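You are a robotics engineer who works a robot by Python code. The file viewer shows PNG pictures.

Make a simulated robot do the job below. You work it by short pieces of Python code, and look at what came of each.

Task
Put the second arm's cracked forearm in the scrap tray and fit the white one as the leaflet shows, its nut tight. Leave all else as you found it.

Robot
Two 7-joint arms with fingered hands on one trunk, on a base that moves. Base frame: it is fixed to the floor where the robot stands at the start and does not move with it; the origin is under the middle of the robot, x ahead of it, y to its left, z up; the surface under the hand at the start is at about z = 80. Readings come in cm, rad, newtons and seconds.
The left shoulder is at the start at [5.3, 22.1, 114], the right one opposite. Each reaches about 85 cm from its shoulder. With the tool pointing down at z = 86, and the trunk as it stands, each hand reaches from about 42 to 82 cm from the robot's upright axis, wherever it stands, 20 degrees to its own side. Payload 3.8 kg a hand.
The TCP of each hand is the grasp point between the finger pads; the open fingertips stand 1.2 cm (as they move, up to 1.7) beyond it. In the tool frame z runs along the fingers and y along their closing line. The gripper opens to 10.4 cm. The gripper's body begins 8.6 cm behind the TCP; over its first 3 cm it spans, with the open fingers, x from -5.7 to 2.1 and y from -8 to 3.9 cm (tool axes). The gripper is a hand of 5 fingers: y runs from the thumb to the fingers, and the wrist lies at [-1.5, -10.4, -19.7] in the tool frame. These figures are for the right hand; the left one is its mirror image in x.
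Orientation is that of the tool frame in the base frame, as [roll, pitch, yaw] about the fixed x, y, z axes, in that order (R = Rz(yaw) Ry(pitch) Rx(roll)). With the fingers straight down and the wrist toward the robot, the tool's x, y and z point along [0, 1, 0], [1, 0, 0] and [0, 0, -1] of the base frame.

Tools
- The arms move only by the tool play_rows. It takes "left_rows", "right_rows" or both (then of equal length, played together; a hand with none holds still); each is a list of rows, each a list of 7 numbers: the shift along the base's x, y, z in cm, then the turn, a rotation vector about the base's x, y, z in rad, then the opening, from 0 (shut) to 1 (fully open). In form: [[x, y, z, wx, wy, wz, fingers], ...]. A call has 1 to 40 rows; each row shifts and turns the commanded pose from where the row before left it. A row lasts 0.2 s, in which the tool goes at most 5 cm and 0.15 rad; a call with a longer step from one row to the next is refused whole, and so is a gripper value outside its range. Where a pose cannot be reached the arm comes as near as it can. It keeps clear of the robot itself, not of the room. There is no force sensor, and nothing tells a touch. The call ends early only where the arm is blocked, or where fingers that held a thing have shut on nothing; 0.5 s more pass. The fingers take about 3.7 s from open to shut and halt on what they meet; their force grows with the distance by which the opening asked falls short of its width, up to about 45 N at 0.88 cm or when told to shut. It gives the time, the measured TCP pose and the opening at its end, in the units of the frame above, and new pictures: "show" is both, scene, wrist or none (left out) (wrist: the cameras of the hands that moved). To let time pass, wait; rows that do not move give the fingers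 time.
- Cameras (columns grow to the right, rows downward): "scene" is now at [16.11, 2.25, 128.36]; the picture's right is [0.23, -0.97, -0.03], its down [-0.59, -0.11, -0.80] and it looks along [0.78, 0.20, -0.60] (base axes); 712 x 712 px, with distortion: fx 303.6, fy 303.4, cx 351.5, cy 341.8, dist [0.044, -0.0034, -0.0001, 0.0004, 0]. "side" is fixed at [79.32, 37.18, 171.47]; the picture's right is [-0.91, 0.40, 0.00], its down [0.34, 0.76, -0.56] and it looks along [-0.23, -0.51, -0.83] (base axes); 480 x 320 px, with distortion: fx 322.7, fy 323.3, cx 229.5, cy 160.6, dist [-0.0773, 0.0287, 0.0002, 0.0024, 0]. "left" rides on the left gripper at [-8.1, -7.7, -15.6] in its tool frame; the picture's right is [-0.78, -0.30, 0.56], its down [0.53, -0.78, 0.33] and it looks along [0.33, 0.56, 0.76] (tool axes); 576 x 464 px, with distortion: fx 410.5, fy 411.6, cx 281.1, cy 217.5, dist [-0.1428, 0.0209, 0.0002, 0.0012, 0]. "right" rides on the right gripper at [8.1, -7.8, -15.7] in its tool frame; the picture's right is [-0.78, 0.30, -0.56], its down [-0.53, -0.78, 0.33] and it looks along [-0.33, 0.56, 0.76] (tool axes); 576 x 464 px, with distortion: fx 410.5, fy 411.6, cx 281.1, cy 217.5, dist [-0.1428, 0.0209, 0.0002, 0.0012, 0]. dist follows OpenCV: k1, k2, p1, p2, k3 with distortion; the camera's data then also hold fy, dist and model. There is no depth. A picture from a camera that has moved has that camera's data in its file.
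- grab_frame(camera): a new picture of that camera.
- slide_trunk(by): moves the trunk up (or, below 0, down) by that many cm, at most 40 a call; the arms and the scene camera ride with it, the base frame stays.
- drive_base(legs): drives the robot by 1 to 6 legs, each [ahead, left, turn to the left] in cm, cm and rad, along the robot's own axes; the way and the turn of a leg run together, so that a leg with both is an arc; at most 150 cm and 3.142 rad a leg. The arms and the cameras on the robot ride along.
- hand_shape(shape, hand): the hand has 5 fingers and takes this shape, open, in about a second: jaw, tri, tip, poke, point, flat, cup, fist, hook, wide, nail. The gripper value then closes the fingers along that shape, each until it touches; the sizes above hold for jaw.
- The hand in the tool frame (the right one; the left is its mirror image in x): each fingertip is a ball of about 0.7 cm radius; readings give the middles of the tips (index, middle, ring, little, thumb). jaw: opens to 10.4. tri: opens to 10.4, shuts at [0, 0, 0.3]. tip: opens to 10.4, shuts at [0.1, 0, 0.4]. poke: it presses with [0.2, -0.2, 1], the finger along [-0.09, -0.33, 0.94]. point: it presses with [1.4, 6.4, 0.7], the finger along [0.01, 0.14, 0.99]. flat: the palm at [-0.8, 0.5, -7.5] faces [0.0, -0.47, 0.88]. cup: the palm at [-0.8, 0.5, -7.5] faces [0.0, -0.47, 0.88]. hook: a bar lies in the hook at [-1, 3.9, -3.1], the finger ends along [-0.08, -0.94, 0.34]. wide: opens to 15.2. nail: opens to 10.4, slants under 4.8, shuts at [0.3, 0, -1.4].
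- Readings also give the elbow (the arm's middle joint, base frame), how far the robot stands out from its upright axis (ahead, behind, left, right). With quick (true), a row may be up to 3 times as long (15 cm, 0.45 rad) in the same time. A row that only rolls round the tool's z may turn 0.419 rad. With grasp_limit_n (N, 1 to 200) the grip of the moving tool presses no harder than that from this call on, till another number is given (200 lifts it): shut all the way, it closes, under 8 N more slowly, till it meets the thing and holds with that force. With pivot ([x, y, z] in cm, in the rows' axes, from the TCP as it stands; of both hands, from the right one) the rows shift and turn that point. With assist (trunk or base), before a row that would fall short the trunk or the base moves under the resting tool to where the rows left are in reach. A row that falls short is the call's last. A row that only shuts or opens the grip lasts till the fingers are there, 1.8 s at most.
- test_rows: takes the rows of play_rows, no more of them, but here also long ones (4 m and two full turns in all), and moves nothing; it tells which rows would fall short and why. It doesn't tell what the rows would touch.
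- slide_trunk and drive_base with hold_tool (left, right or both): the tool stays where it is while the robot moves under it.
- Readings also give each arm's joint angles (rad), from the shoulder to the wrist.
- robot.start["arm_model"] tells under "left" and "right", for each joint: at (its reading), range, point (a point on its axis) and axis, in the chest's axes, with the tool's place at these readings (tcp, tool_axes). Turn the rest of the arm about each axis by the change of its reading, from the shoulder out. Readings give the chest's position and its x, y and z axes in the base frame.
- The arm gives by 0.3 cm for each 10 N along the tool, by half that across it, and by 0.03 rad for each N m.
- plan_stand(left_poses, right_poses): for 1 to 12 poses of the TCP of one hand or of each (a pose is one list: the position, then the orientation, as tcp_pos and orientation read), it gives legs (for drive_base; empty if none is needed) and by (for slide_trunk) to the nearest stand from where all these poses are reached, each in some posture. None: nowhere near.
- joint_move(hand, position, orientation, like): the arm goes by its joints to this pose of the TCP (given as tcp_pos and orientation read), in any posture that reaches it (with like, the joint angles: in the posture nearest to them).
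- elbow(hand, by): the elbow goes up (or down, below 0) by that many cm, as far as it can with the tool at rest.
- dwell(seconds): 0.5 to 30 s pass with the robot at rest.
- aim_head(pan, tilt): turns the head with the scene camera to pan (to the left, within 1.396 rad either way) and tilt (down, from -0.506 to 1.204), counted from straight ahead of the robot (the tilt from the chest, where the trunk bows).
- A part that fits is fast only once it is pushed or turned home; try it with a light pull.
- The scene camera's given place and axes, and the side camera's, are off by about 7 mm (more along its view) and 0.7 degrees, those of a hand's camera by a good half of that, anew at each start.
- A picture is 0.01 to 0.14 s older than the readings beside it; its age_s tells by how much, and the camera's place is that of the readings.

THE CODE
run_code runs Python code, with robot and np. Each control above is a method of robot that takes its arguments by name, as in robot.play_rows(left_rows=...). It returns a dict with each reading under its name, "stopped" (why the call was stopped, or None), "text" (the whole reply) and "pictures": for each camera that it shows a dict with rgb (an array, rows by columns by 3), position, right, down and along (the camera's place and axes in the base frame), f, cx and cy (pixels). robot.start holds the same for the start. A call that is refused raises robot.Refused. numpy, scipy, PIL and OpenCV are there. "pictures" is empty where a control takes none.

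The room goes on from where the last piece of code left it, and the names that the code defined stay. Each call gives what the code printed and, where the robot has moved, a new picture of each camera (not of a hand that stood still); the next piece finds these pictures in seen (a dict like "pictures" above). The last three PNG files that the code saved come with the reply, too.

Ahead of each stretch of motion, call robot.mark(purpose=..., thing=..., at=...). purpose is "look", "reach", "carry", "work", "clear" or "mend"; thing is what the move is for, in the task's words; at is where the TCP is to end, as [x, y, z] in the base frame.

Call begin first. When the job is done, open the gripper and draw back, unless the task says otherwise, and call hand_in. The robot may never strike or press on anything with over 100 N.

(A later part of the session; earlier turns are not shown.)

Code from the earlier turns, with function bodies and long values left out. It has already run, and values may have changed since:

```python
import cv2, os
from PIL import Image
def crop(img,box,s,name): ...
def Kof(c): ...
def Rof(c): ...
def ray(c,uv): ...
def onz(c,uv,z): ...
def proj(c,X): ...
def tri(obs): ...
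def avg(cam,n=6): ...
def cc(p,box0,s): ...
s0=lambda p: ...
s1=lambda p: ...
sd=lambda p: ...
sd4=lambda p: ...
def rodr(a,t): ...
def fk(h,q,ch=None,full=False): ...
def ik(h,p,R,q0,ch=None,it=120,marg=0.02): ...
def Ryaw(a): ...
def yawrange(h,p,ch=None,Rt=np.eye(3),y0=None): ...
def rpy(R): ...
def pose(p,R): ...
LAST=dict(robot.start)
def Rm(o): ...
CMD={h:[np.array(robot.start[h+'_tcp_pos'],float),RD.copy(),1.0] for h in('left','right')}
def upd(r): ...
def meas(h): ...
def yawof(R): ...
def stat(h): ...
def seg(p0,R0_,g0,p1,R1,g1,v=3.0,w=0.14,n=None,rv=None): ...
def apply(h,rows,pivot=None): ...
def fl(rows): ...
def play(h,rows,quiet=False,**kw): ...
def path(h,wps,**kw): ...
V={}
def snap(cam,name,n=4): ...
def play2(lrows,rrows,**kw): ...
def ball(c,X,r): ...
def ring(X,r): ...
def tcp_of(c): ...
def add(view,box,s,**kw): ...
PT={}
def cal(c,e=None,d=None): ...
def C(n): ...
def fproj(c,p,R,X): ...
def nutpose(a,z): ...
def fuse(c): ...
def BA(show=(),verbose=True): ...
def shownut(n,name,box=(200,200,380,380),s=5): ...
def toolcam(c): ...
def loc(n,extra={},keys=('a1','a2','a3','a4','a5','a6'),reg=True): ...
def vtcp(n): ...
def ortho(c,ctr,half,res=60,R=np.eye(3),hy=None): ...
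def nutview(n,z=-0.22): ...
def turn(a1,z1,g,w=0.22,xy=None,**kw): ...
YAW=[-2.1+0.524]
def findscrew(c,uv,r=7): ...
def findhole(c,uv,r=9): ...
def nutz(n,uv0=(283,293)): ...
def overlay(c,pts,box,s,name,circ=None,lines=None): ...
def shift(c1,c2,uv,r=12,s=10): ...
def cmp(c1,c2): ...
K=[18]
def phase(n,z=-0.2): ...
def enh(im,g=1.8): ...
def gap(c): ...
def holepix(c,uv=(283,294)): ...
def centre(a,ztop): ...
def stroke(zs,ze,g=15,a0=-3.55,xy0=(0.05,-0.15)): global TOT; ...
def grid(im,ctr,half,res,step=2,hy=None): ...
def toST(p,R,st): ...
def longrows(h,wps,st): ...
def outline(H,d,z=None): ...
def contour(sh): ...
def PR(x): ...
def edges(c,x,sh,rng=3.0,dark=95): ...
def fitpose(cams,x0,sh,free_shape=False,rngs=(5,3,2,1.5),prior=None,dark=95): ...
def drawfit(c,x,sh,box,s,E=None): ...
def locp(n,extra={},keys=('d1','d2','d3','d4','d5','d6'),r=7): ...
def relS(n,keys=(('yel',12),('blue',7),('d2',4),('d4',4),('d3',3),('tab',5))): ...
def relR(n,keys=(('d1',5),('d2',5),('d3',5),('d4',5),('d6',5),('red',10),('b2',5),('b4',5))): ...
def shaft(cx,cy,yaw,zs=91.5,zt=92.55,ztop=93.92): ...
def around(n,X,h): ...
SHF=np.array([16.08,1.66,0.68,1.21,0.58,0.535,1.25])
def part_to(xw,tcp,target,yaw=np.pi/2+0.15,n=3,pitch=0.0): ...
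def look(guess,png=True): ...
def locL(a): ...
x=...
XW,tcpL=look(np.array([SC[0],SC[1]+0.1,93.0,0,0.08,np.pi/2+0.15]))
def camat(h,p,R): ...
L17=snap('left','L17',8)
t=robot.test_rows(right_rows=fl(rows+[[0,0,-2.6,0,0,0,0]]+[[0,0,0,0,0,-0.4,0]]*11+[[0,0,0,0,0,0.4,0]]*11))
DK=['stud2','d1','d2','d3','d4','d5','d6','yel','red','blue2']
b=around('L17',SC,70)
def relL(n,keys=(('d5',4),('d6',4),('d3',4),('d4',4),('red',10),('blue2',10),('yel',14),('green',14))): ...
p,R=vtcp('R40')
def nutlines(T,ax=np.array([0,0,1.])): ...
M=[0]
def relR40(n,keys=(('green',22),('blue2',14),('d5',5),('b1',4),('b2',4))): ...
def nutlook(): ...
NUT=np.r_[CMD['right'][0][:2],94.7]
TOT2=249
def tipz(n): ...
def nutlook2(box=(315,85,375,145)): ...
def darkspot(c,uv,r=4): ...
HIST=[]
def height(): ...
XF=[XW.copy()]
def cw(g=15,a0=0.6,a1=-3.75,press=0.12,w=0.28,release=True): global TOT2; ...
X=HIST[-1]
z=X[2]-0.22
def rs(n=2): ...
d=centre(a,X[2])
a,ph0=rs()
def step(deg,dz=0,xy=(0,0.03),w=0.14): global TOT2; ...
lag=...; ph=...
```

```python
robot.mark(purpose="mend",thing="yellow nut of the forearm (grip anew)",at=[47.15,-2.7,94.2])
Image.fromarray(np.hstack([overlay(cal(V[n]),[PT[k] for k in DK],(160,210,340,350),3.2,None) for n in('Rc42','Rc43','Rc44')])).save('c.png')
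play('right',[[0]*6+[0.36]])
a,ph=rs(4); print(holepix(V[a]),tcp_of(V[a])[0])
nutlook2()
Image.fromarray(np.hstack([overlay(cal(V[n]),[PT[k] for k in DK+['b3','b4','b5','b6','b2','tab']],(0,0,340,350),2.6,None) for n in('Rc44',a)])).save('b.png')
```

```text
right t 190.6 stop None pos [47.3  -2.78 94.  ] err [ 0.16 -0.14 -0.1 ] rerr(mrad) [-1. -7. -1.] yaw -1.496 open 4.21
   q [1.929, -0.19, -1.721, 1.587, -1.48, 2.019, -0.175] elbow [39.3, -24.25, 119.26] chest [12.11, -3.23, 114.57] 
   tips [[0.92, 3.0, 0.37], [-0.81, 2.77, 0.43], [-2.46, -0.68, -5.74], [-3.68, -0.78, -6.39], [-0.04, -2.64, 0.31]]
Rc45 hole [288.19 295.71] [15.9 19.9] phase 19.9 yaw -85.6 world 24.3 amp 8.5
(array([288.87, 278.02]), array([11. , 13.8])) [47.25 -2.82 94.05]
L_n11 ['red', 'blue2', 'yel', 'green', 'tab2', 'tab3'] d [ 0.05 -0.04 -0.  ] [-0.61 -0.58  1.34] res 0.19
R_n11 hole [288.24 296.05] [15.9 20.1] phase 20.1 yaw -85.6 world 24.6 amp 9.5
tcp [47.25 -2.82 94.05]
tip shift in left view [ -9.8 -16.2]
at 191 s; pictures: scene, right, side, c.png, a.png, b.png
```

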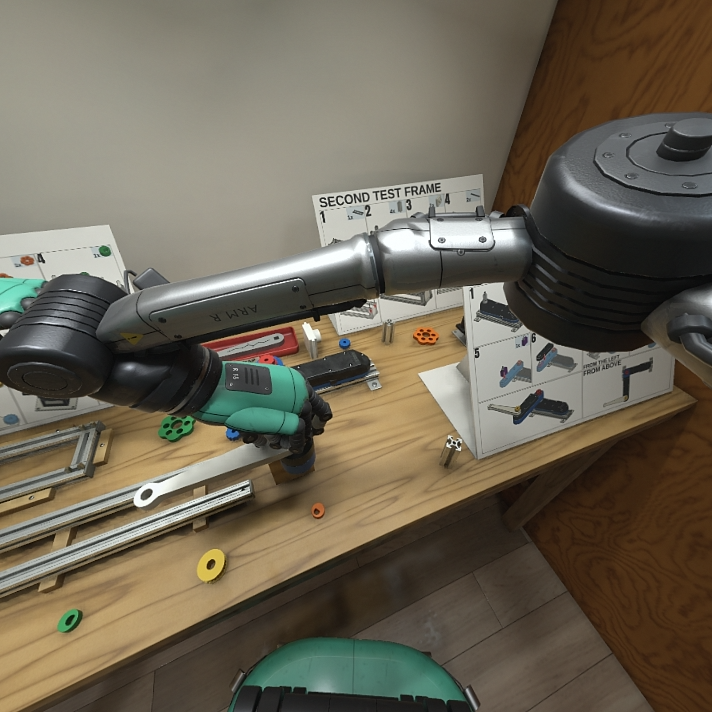

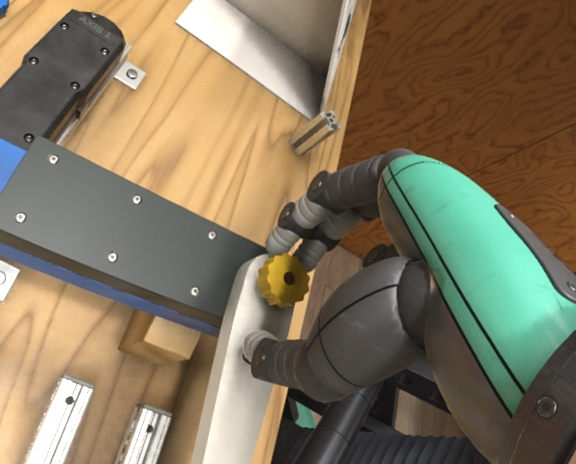

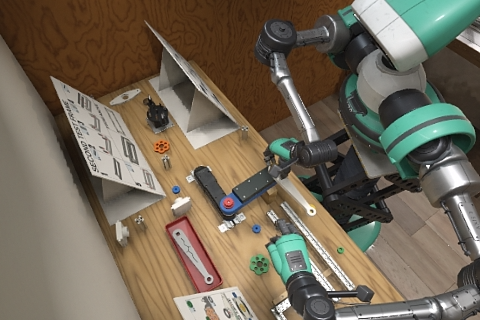

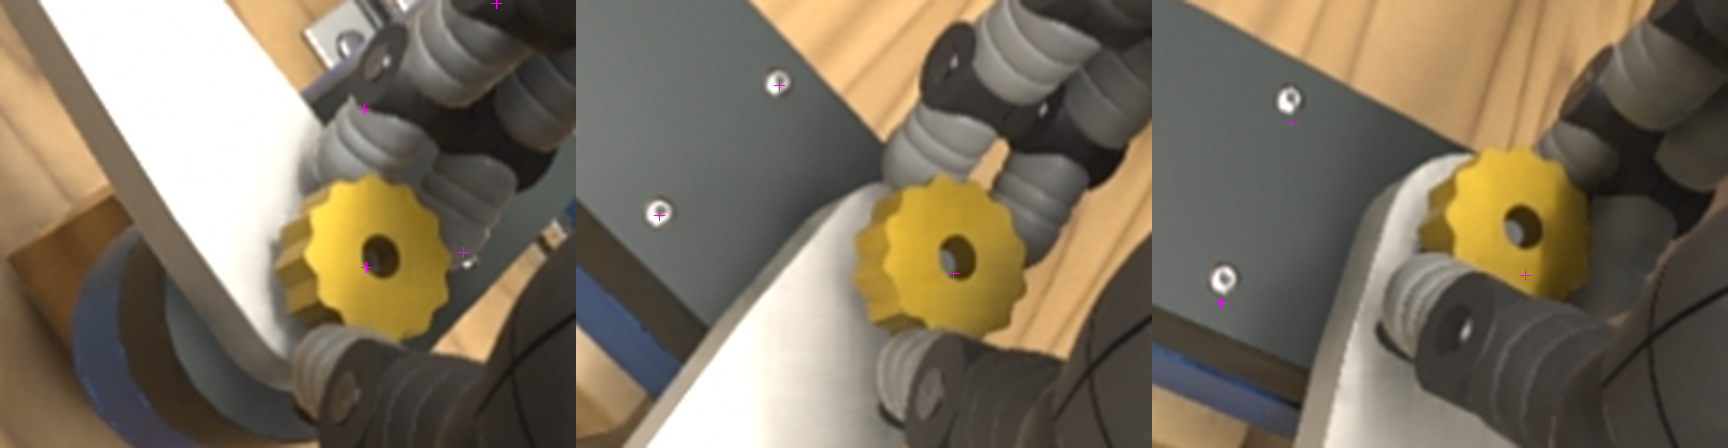

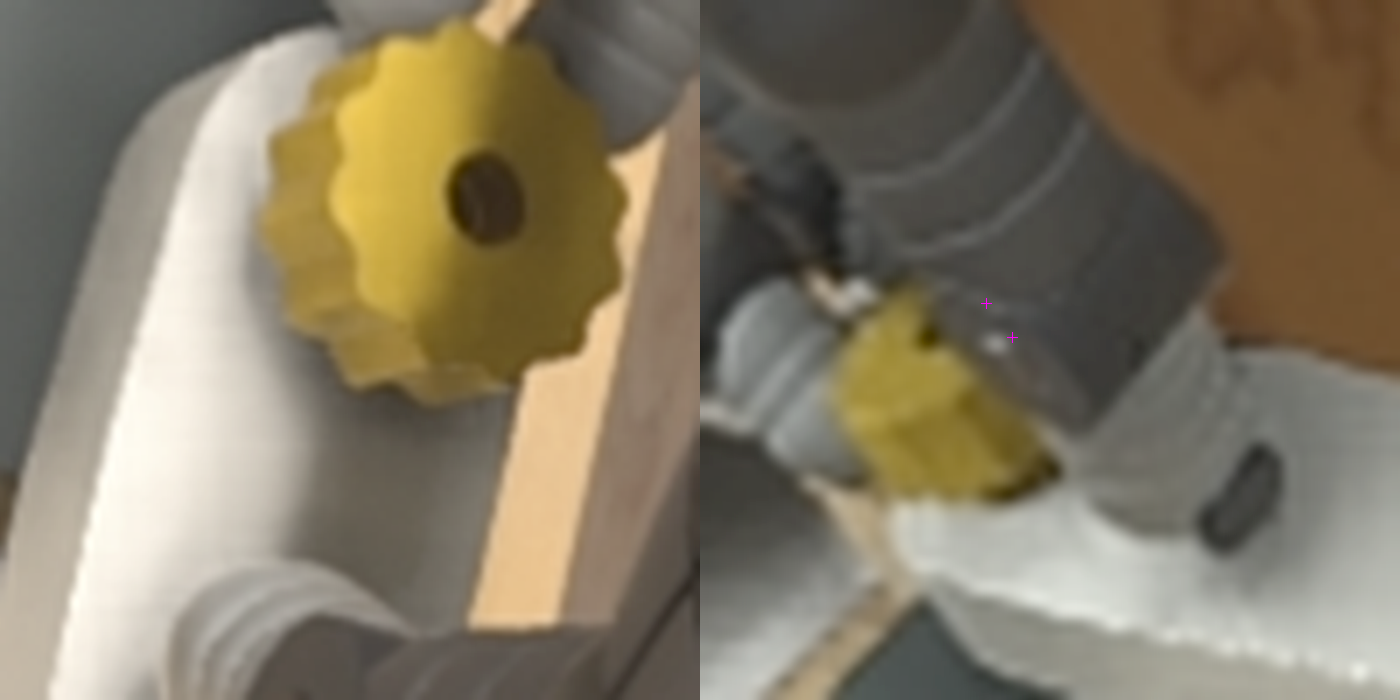

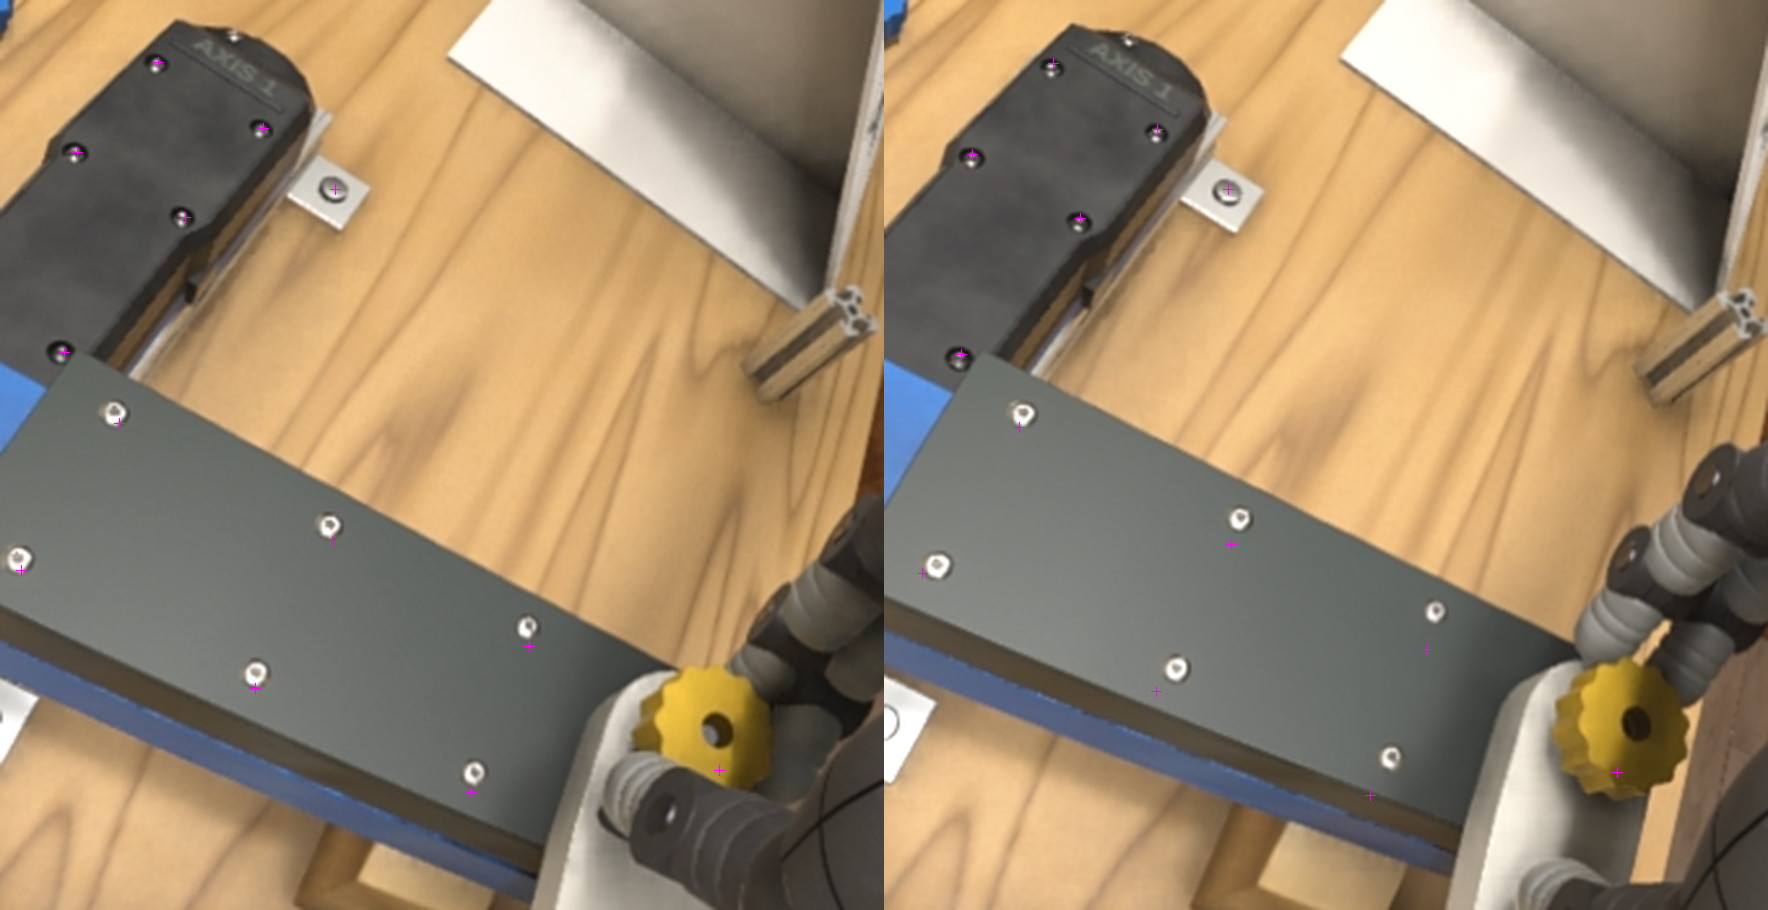

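```python
for cam,n in (('left','L_a'),('scene','S_a'),('right','R_a'),('side','D_a')):
    snap(cam,n,4)
fuse(V['L_a']); fuse(V['R_a'])
Image.fromarray(V['R_a']['rgb']).resize((1152,928),Image.LANCZOS).save('a.png')
overlay(V['L_a'],[],(200,0,500,240),4,'b.png')
overlay(V['S_a'],[],(160,320,400,520),5,'c.png')
print(LAST['text'])
```

```text
time: 190.6
left_tcp_pos: [57.73, 19.9, 99.34]
left_orientation: [2.742, 0.002, -0.232]
left_opening: 8.45
left_shape: tri
left_fingertips: [[-0.83, 4.86, 0.51], [0.79, 4.91, 0.35], [2.5, -0.65, -5.48], [3.55, -0.82, -6.27], [0.04, -4.83, 0.34]]
left_joint angles: [1.054, 1.588, -0.927, 1.679, 2.623, -1.459, -1.531]
left_elbow: [31.34, 44.39, 114.16]
right_tcp_pos: [47.3, -2.78, 94.0]
right_orientation: [3.14, -0.007, 0.075]
right_opening: 4.21
right_shape: tri
right_fingertips: [[0.92, 3.0, 0.37], [-0.81, 2.77, 0.43], [-2.46, -0.68, -5.74], [-3.68, -0.78, -6.39], [-0.04, -2.64, 0.31]]
right_joint angles: [1.929, -0.19, -1.721, 1.587, -1.48, 2.019, -0.175]
right_elbow: [39.3, -24.25, 119.26]
right joints allow a turn about the tool's z of: [4.189, -2.618]
trunk travel left (down, up): [-21.9, 23.8]
robot x, y, heading: [10.85, -3.08, -0.256]
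stands out: [45.9, 38.3, 56.6, 33.5]
chest position: [12.11, -3.23, 114.57]
chest axes: [[0.957, -0.2489, -0.1492], [0.2517, 0.9678, -0.0001], [0.1444, -0.0375, 0.9888]]
head pan, tilt: [0.051, 0.6]
at 191 s; pictures: a.png, b.png, c.png
```

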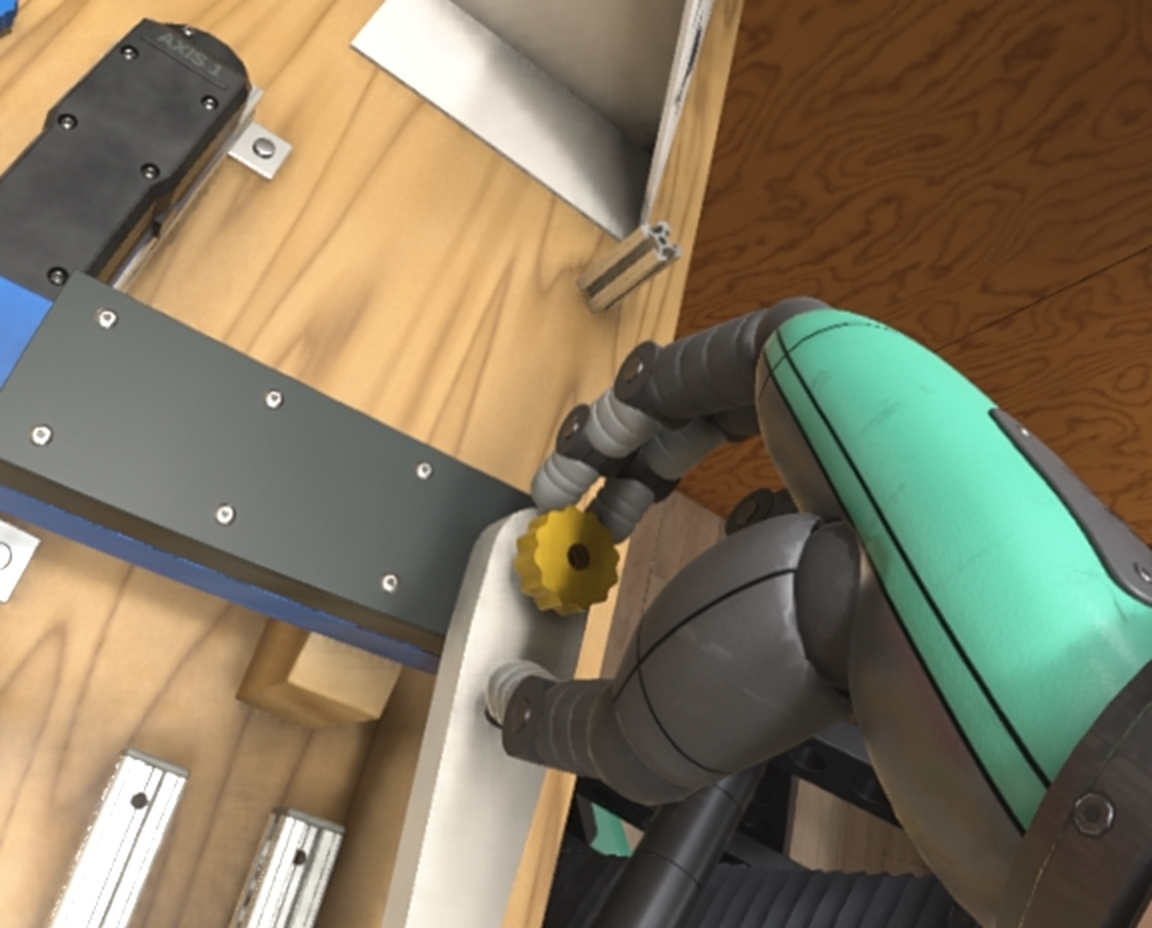

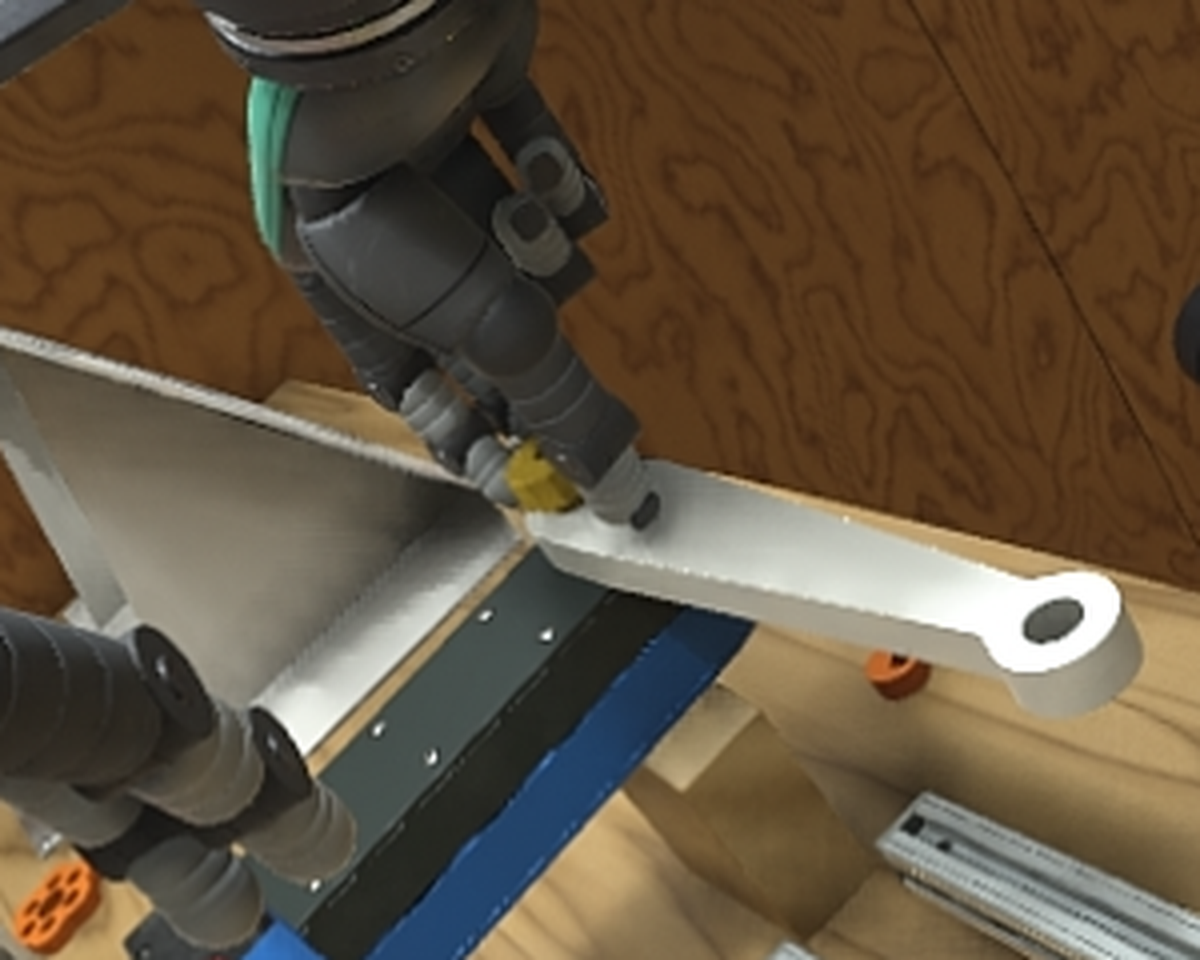

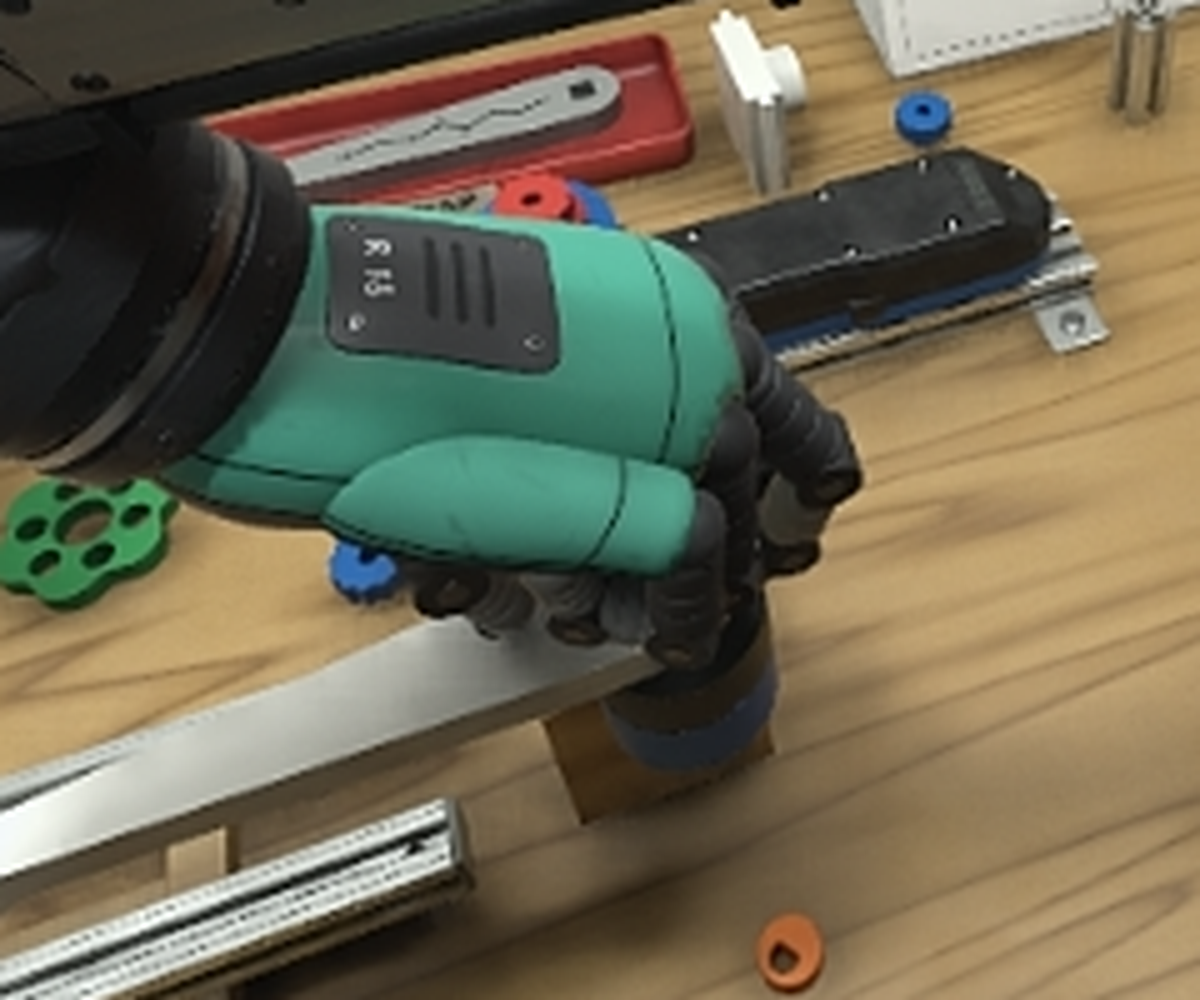

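```python
robot.mark(purpose='mend',thing='yellow nut',at=[47.15,-3.05,94.5])
play('right',[[0.0,-0.4,0.4,0,0,0,0.36]])
for cam,n in (('left','L_b'),('scene','S_b'),('right','R_b')):
    snap(cam,n,4)
fuse(V['L_b']); fuse(V['R_b'])
print(holepix(V['R_b'],(286,286)), tcp_of(V['R_b'])[0])
KL=(('red',10),('blue2',10),('yel',14),('green',14),('tab2',8),('tab3',8))
for n in('L_a','L_b','L_n9'):
    relL(n,keys=KL)
    print([ (k,np.round(shift(L17,V[n],proj(C('L17'),PT[k]),4,8)[0]+proj(C('L17'),PT[k])-proj(C(n),PT[k]),1)) for k in ('d3','d4','d5','d6')])
Image.fromarray(V['R_b']['rgb']).resize((1152,928),Image.LANCZOS).save('a.png')
overlay(V['L_b'],[],(200,0,500,240),4,'b.png')
overlay(V['S_b'],[],(100,320,400,520),4,'c.png');
```

```text
right t 191.5 stop None pos [47.15 -3.26 94.34] err [ 0.01 -0.22 -0.16] rerr(mrad) [-0. -7.  1.] yaw -1.494 open 3.82
   q [1.944, -0.18, -1.728, 1.599, -1.464, 2.007, -0.176] elbow [39.14, -24.8, 119.96] chest [12.07, -3.24, 114.71] 
   tips [[0.88, 2.62, 0.4], [-0.87, 2.63, 0.43], [-2.52, -0.73, -5.49], [-3.69, -0.91, -6.2], [-0.04, -2.64, 0.31]]
(array([281.02, 284.83]), array([11.1, 13.9])) [47.14 -3.22 94.38]
L_a ['red', 'blue2', 'yel', 'green', 'tab2', 'tab3'] d [ 0.05 -0.04 -0.  ] [-0.61 -0.58  1.34] res 0.19
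[('d3', array([-2.7, -3. ])), ('d4', array([-3.6, -1.4])), ('d5', array([-4.2, -3.1])), ('d6', array([-5.2, -1.1]))]
L_b ['red', 'blue2', 'yel', 'green', 'tab2', 'tab3'] d [ 0.05 -0.04  0.  ] [-0.69 -0.61  1.65] res 0.16
[('d3', array([-2.7, -3.2])), ('d4', array([-3.4, -1.4])), ('d5', array([-4.2, -3.1])), ('d6', array([-4.9, -1.3]))]
L_n9 ['red', 'blue2', 'yel', 'green', 'tab2', 'tab3'] d [ 0.04 -0.03 -0.01] [-0.22 -0.45  1.15] res 0.14
[('d3', array([-0.8, -0.3])), ('d4', array([-0.4,  0.1])), ('d5', array([-1.1, -0.2])), ('d6', array([-0.7, -0. ]))]
at 191 s; pictures: scene, right, side, a.png, b.png, c.png
```

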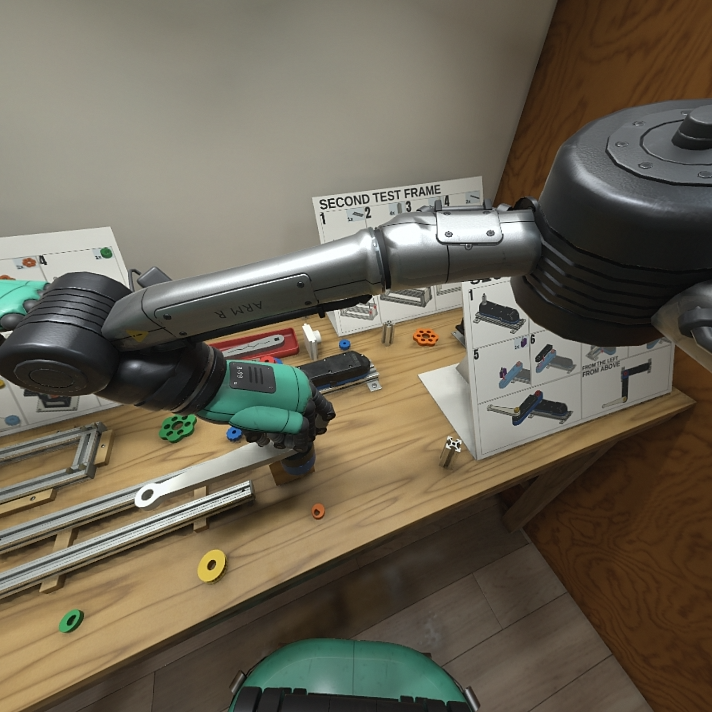

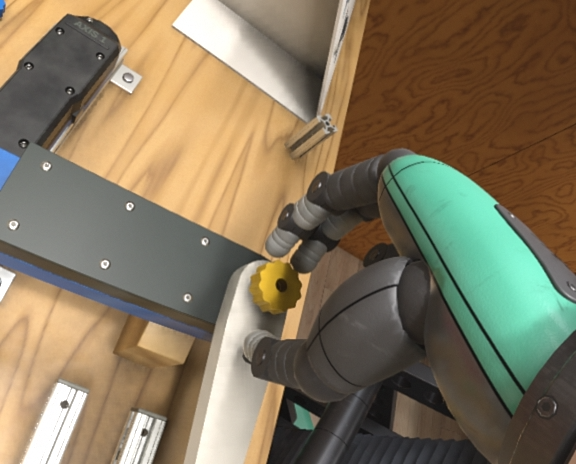

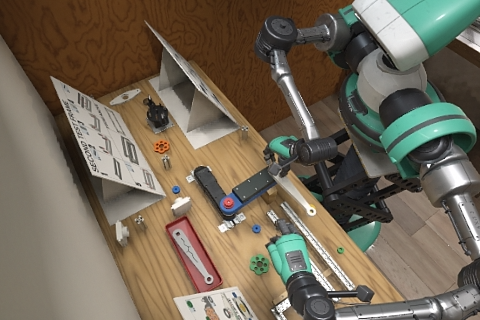

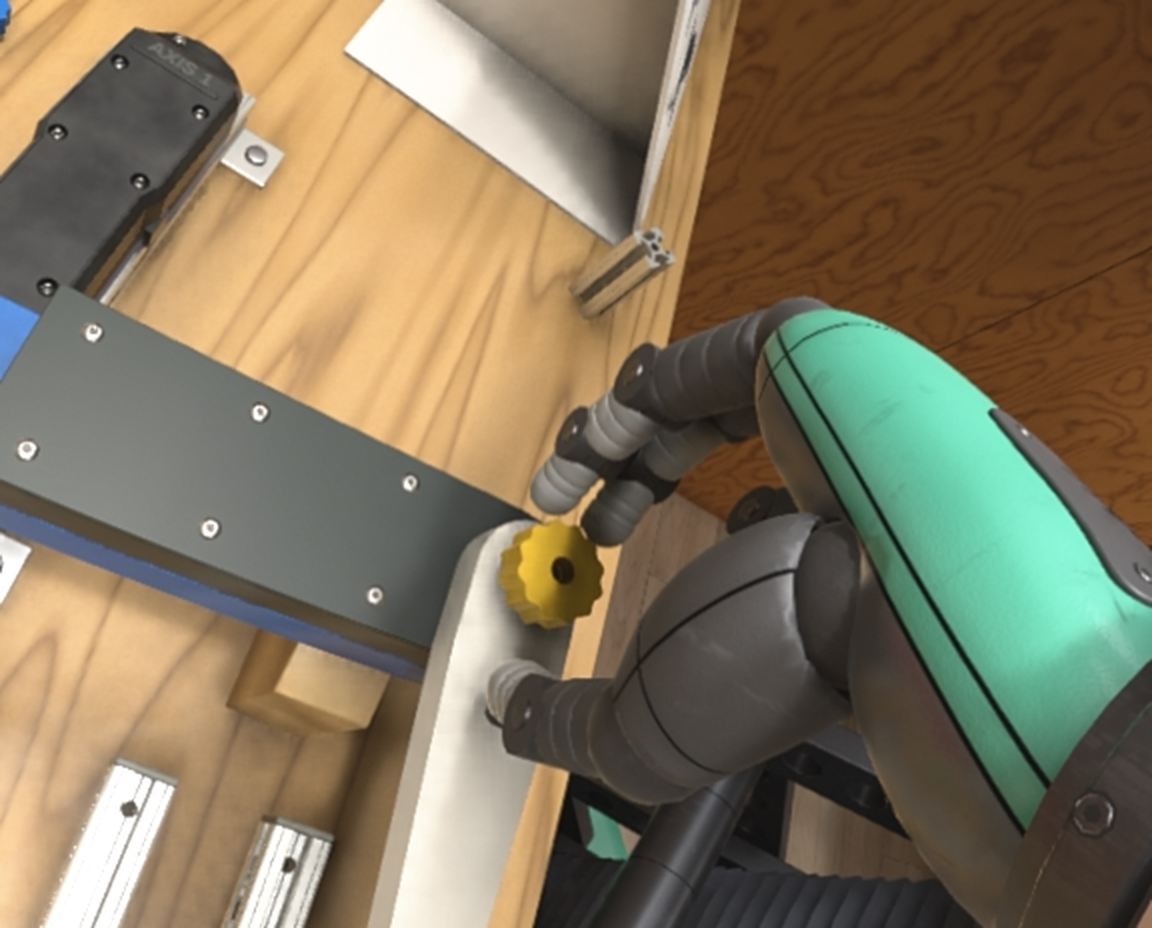

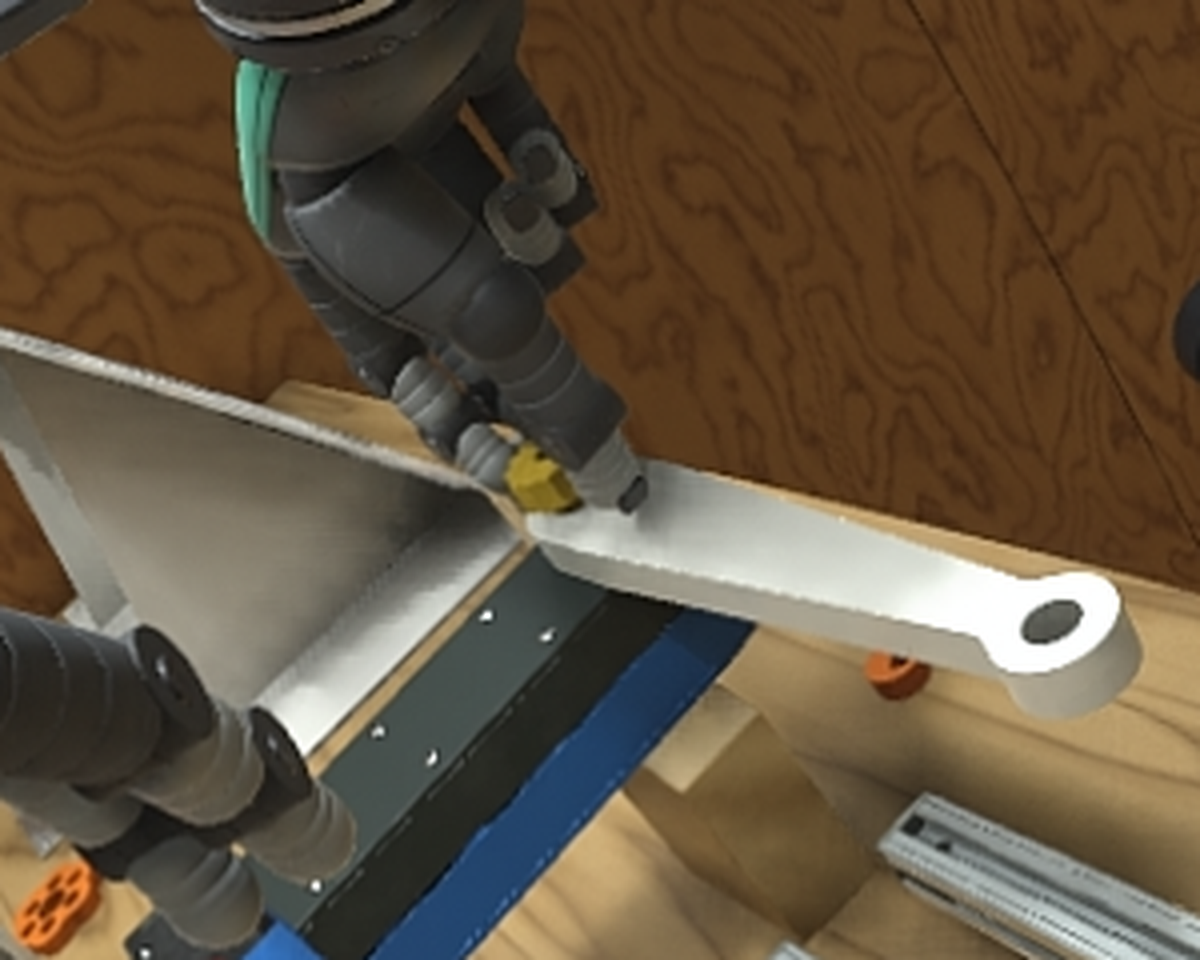

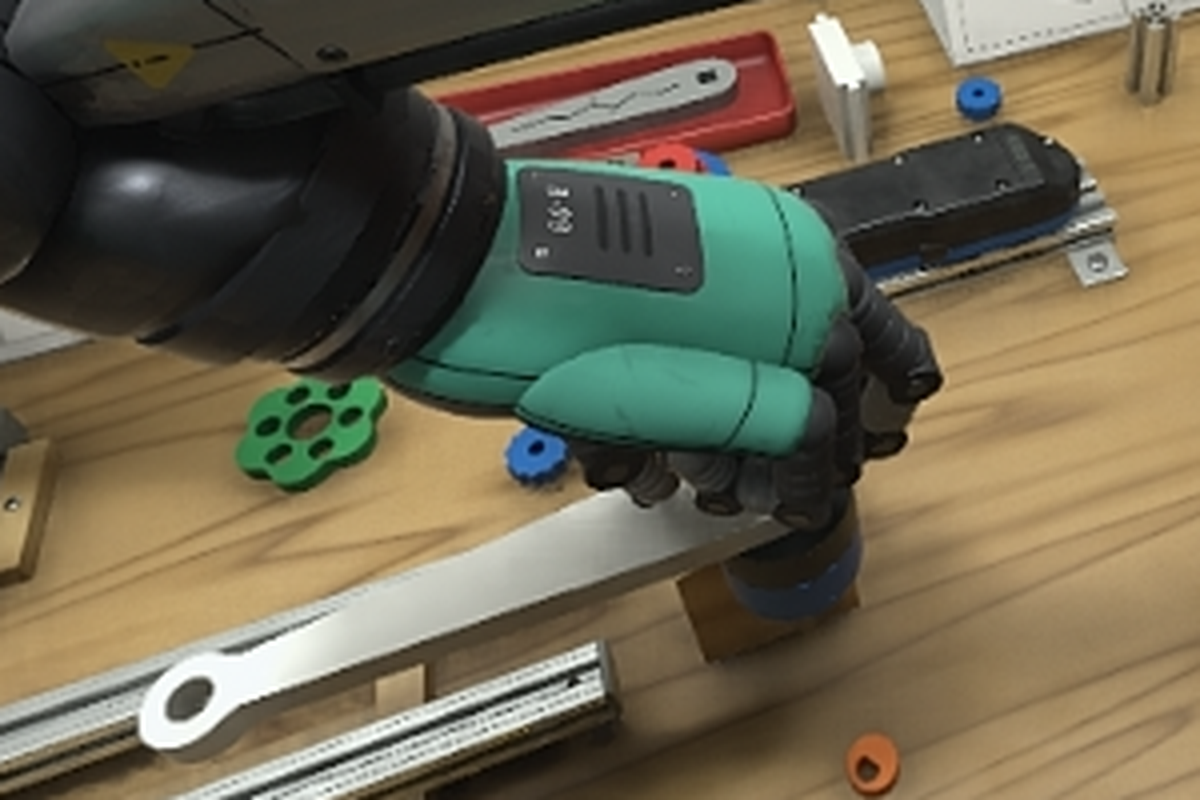

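```python
locp('R_b',keys=('b3','b4','b5','b6','b2'))
c=C('R_b'); print('tab pred',proj(c,PT['tab']))
XS={}
for k in ('d1','d2','d3','d4','d5','d6'):
    q=findscrew(c,proj(c,PT[k]+[0.05,-0.3,0]),9); q=findscrew(c,q,7)
    s,m=shift(L17,V['L_b'],proj(C('L17'),PT[k]),4,8); ul=s+proj(C('L17'),PT[k])
    X,e=tri([(c,q),(C('L_b'),ul)]); XS[k]=X
    print(k,X,X-PT[k],e,'m %.2f'%m,' onz',onz(c,q,91.49)-PT[k],onz(C('L_b'),ul,91.49)-PT[k])
relS('S_b',keys=(('yel',12),('blue',7),('tab',5),('green',16)))
x,_,E=fitpose([C('L_b'),C('S_b')],XF[0]+[0.1,-0.6,0,0,0,0],SHF,rngs=(7,5,4,3,2,1.5),prior=(XF[0],np.array([.6,.6,.3,.06,.08,.08])))
print(XF[0][:3],np.degrees(XF[0][3:]))
t,R=PR(x); P_,N,G=contour(SHF)
a=overlay(C('L_b'),[],(300,80,500,200),6,None,lines=[t+P_[G==g]@R.T for g in np.unique(G)])
b=overlay(C('S_b'),[],(120,410,320,520),6,None,lines=[t+P_[G==g]@R.T for g in np.unique(G)])
Image.fromarray(np.vstack([a,b])).save('a.png')
Image.fromarray(np.vstack([overlay(V['L_n9'],[],(240,80,500,240),4,None),overlay(V['L_b'],[],(240,80,500,240),4,None)])).save('b.png')
overlay(V['R_b'],[],(210,220,350,360),7,'c.png');
```

```text
R_b ['b4', 'b6', 'b2'] d [ 0.05 -0.03  0.08] [-1.73 -1.27  0.7 ] res 0.51
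tab pred [127.24  78.15]
d1 [58.83  0.23 91.6 ] [-0.06 -0.35  0.1 ] [array([0., 0.]), array([-0.,  0.])] m 0.87  onz [-0.03 -0.38 -0.  ] [-0.02 -0.54 -0.  ]
d2 [59.48 -3.1  91.18] [ 0.11 -0.52 -0.31] [array([2.5, 2. ]), array([-1.2,  0.7])] m 0.98  onz [ 0.18 -0.38  0.  ] [-0.15  0.13  0.  ]
d3 [54.64 -0.68 91.63] [ 0.01 -0.61  0.14] [array([-0.2, -0.1]), array([ 0.1, -0.1])] m 0.98  onz [-0.01 -0.66  0.  ] [ 0.03 -0.86  0.  ]
d4 [55.32 -3.84 91.56] [ 0.2  -0.62  0.07] [array([0., 0.]), array([-0.,  0.])] m 0.94  onz [ 0.2  -0.66  0.  ] [ 0.21 -0.77  0.  ]
Traceback (most recent call last):
  File "code75", line 5, in <module>
    q=findscrew(c,proj(c,PT[k]+[0.05,-0.3,0]),9); q=findscrew(c,q,7)
                                                    ~~~~~~~~~^^^^^^^
  File "code19", line 3, in findscrew
    im=c['rgb'].astype(float).mean(2); u,v=int(round(uv[0])),int(round(uv[1]))
                                                     ~~^^^
TypeError: 'NoneType' object is not subscriptable
at 191 s; pictures: none, as the robot has not moved
```

```python
c=C('R_b')
G0={'d1':(13.5,225),'d2':(46.5,166),'d3':(105,264),'d4':(129.5,206),'d5':(187.5,297.5),'d6':(204.5,241.5)}
for k in G0:
    q=findscrew(c,np.array(G0[k]),7)
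    s,m=shift(L17,V['L_b'],proj(C('L17'),PT[k]),4,8); ul=s+proj(C('L17'),PT[k])
    X,e=tri([(c,q),(C('L_b'),ul)]); XS[k]=X
    print(k,X,X-PT[k],e,'m %.2f'%m,' onz',onz(c,q,91.49)-PT[k])
relS('S_b',keys=(('yel',12),('blue',7),('tab',5),('green',16)))
x,_,E=fitpose([C('L_b'),C('S_b')],XF[0]+[0.1,-0.6,0,0,0,0],SHF,rngs=(7,5,4,3,2,1.5),prior=(XF[0],np.array([.6,.6,.3,.06,.08,.08])))
print(XF[0][:3],np.degrees(XF[0][3:]))
t,R=PR(x); P_,N,G=contour(SHF)
a=overlay(C('L_b'),[],(300,80,500,200),6,None,lines=[t+P_[G==g]@R.T for g in np.unique(G)])
b=overlay(C('S_b'),[],(120,410,320,520),6,None,lines=[t+P_[G==g]@R.T for g in np.unique(G)])
Image.fromarray(np.vstack([a,b])).save('a.png')
Image.fromarray(np.vstack([overlay(V['L_n9'],[],(240,80,500,240),4,None),overlay(V['L_b'],[],(240,80,500,240),4,None)])).save('b.png')
overlay(V['R_b'],[],(210,220,350,360),7,'c.png');
for z in(94.3,94.4,94.5): print(onz(c,holepix(V['R_b'],(282,286))[0],z))
```

```text
d1 [58.83  0.23 91.6 ] [-0.06 -0.35  0.1 ] [array([0., 0.]), array([-0.,  0.])] m 0.87  onz [-0.03 -0.38 -0.  ]
d2 [59.48 -3.1  91.18] [ 0.11 -0.52 -0.31] [array([2.5, 2. ]), array([-1.2,  0.7])] m 0.98  onz [ 0.18 -0.38  0.  ]
d3 [54.64 -0.68 91.63] [ 0.01 -0.61  0.14] [array([-0.2, -0.1]), array([ 0.1, -0.1])] m 0.98  onz [-0.01 -0.66  0.  ]
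d4 [55.32 -3.84 91.56] [ 0.2  -0.62  0.07] [array([0., 0.]), array([-0.,  0.])] m 0.94  onz [ 0.2  -0.66  0.  ]
d5 [50.45 -1.61 91.57] [ 0.07 -0.92  0.08] [array([0., 0.]), array([-0.,  0.])] m 0.94  onz [ 0.05 -0.95  0.  ]
d6 [51.12 -4.75 91.54] [ 0.27 -0.9   0.05] [array([0.2, 0.1]), array([-0.1,  0.1])] m 0.96  onz [ 0.28 -0.93  0.  ]
S_b ['yel', 'blue', 'tab'] d [ 0.01 -0.01 -0.01] [-0.24 -0.06  0.15] res 0.10
n [42, 124] med 0.18364884223552444 bloom [-0.11  0.09] pos [47.32 -3.69 92.79] rpy deg [ -0.46   2.86 100.53]
[47.21 -2.86 92.87] [ 0.46  2.69 97.3 ]
[47.29 -3.78 94.3 ]
[47.33 -3.72 94.4 ]
[47.38 -3.67 94.5 ]
at 191 s; pictures: a.png, b.png, c.png
```

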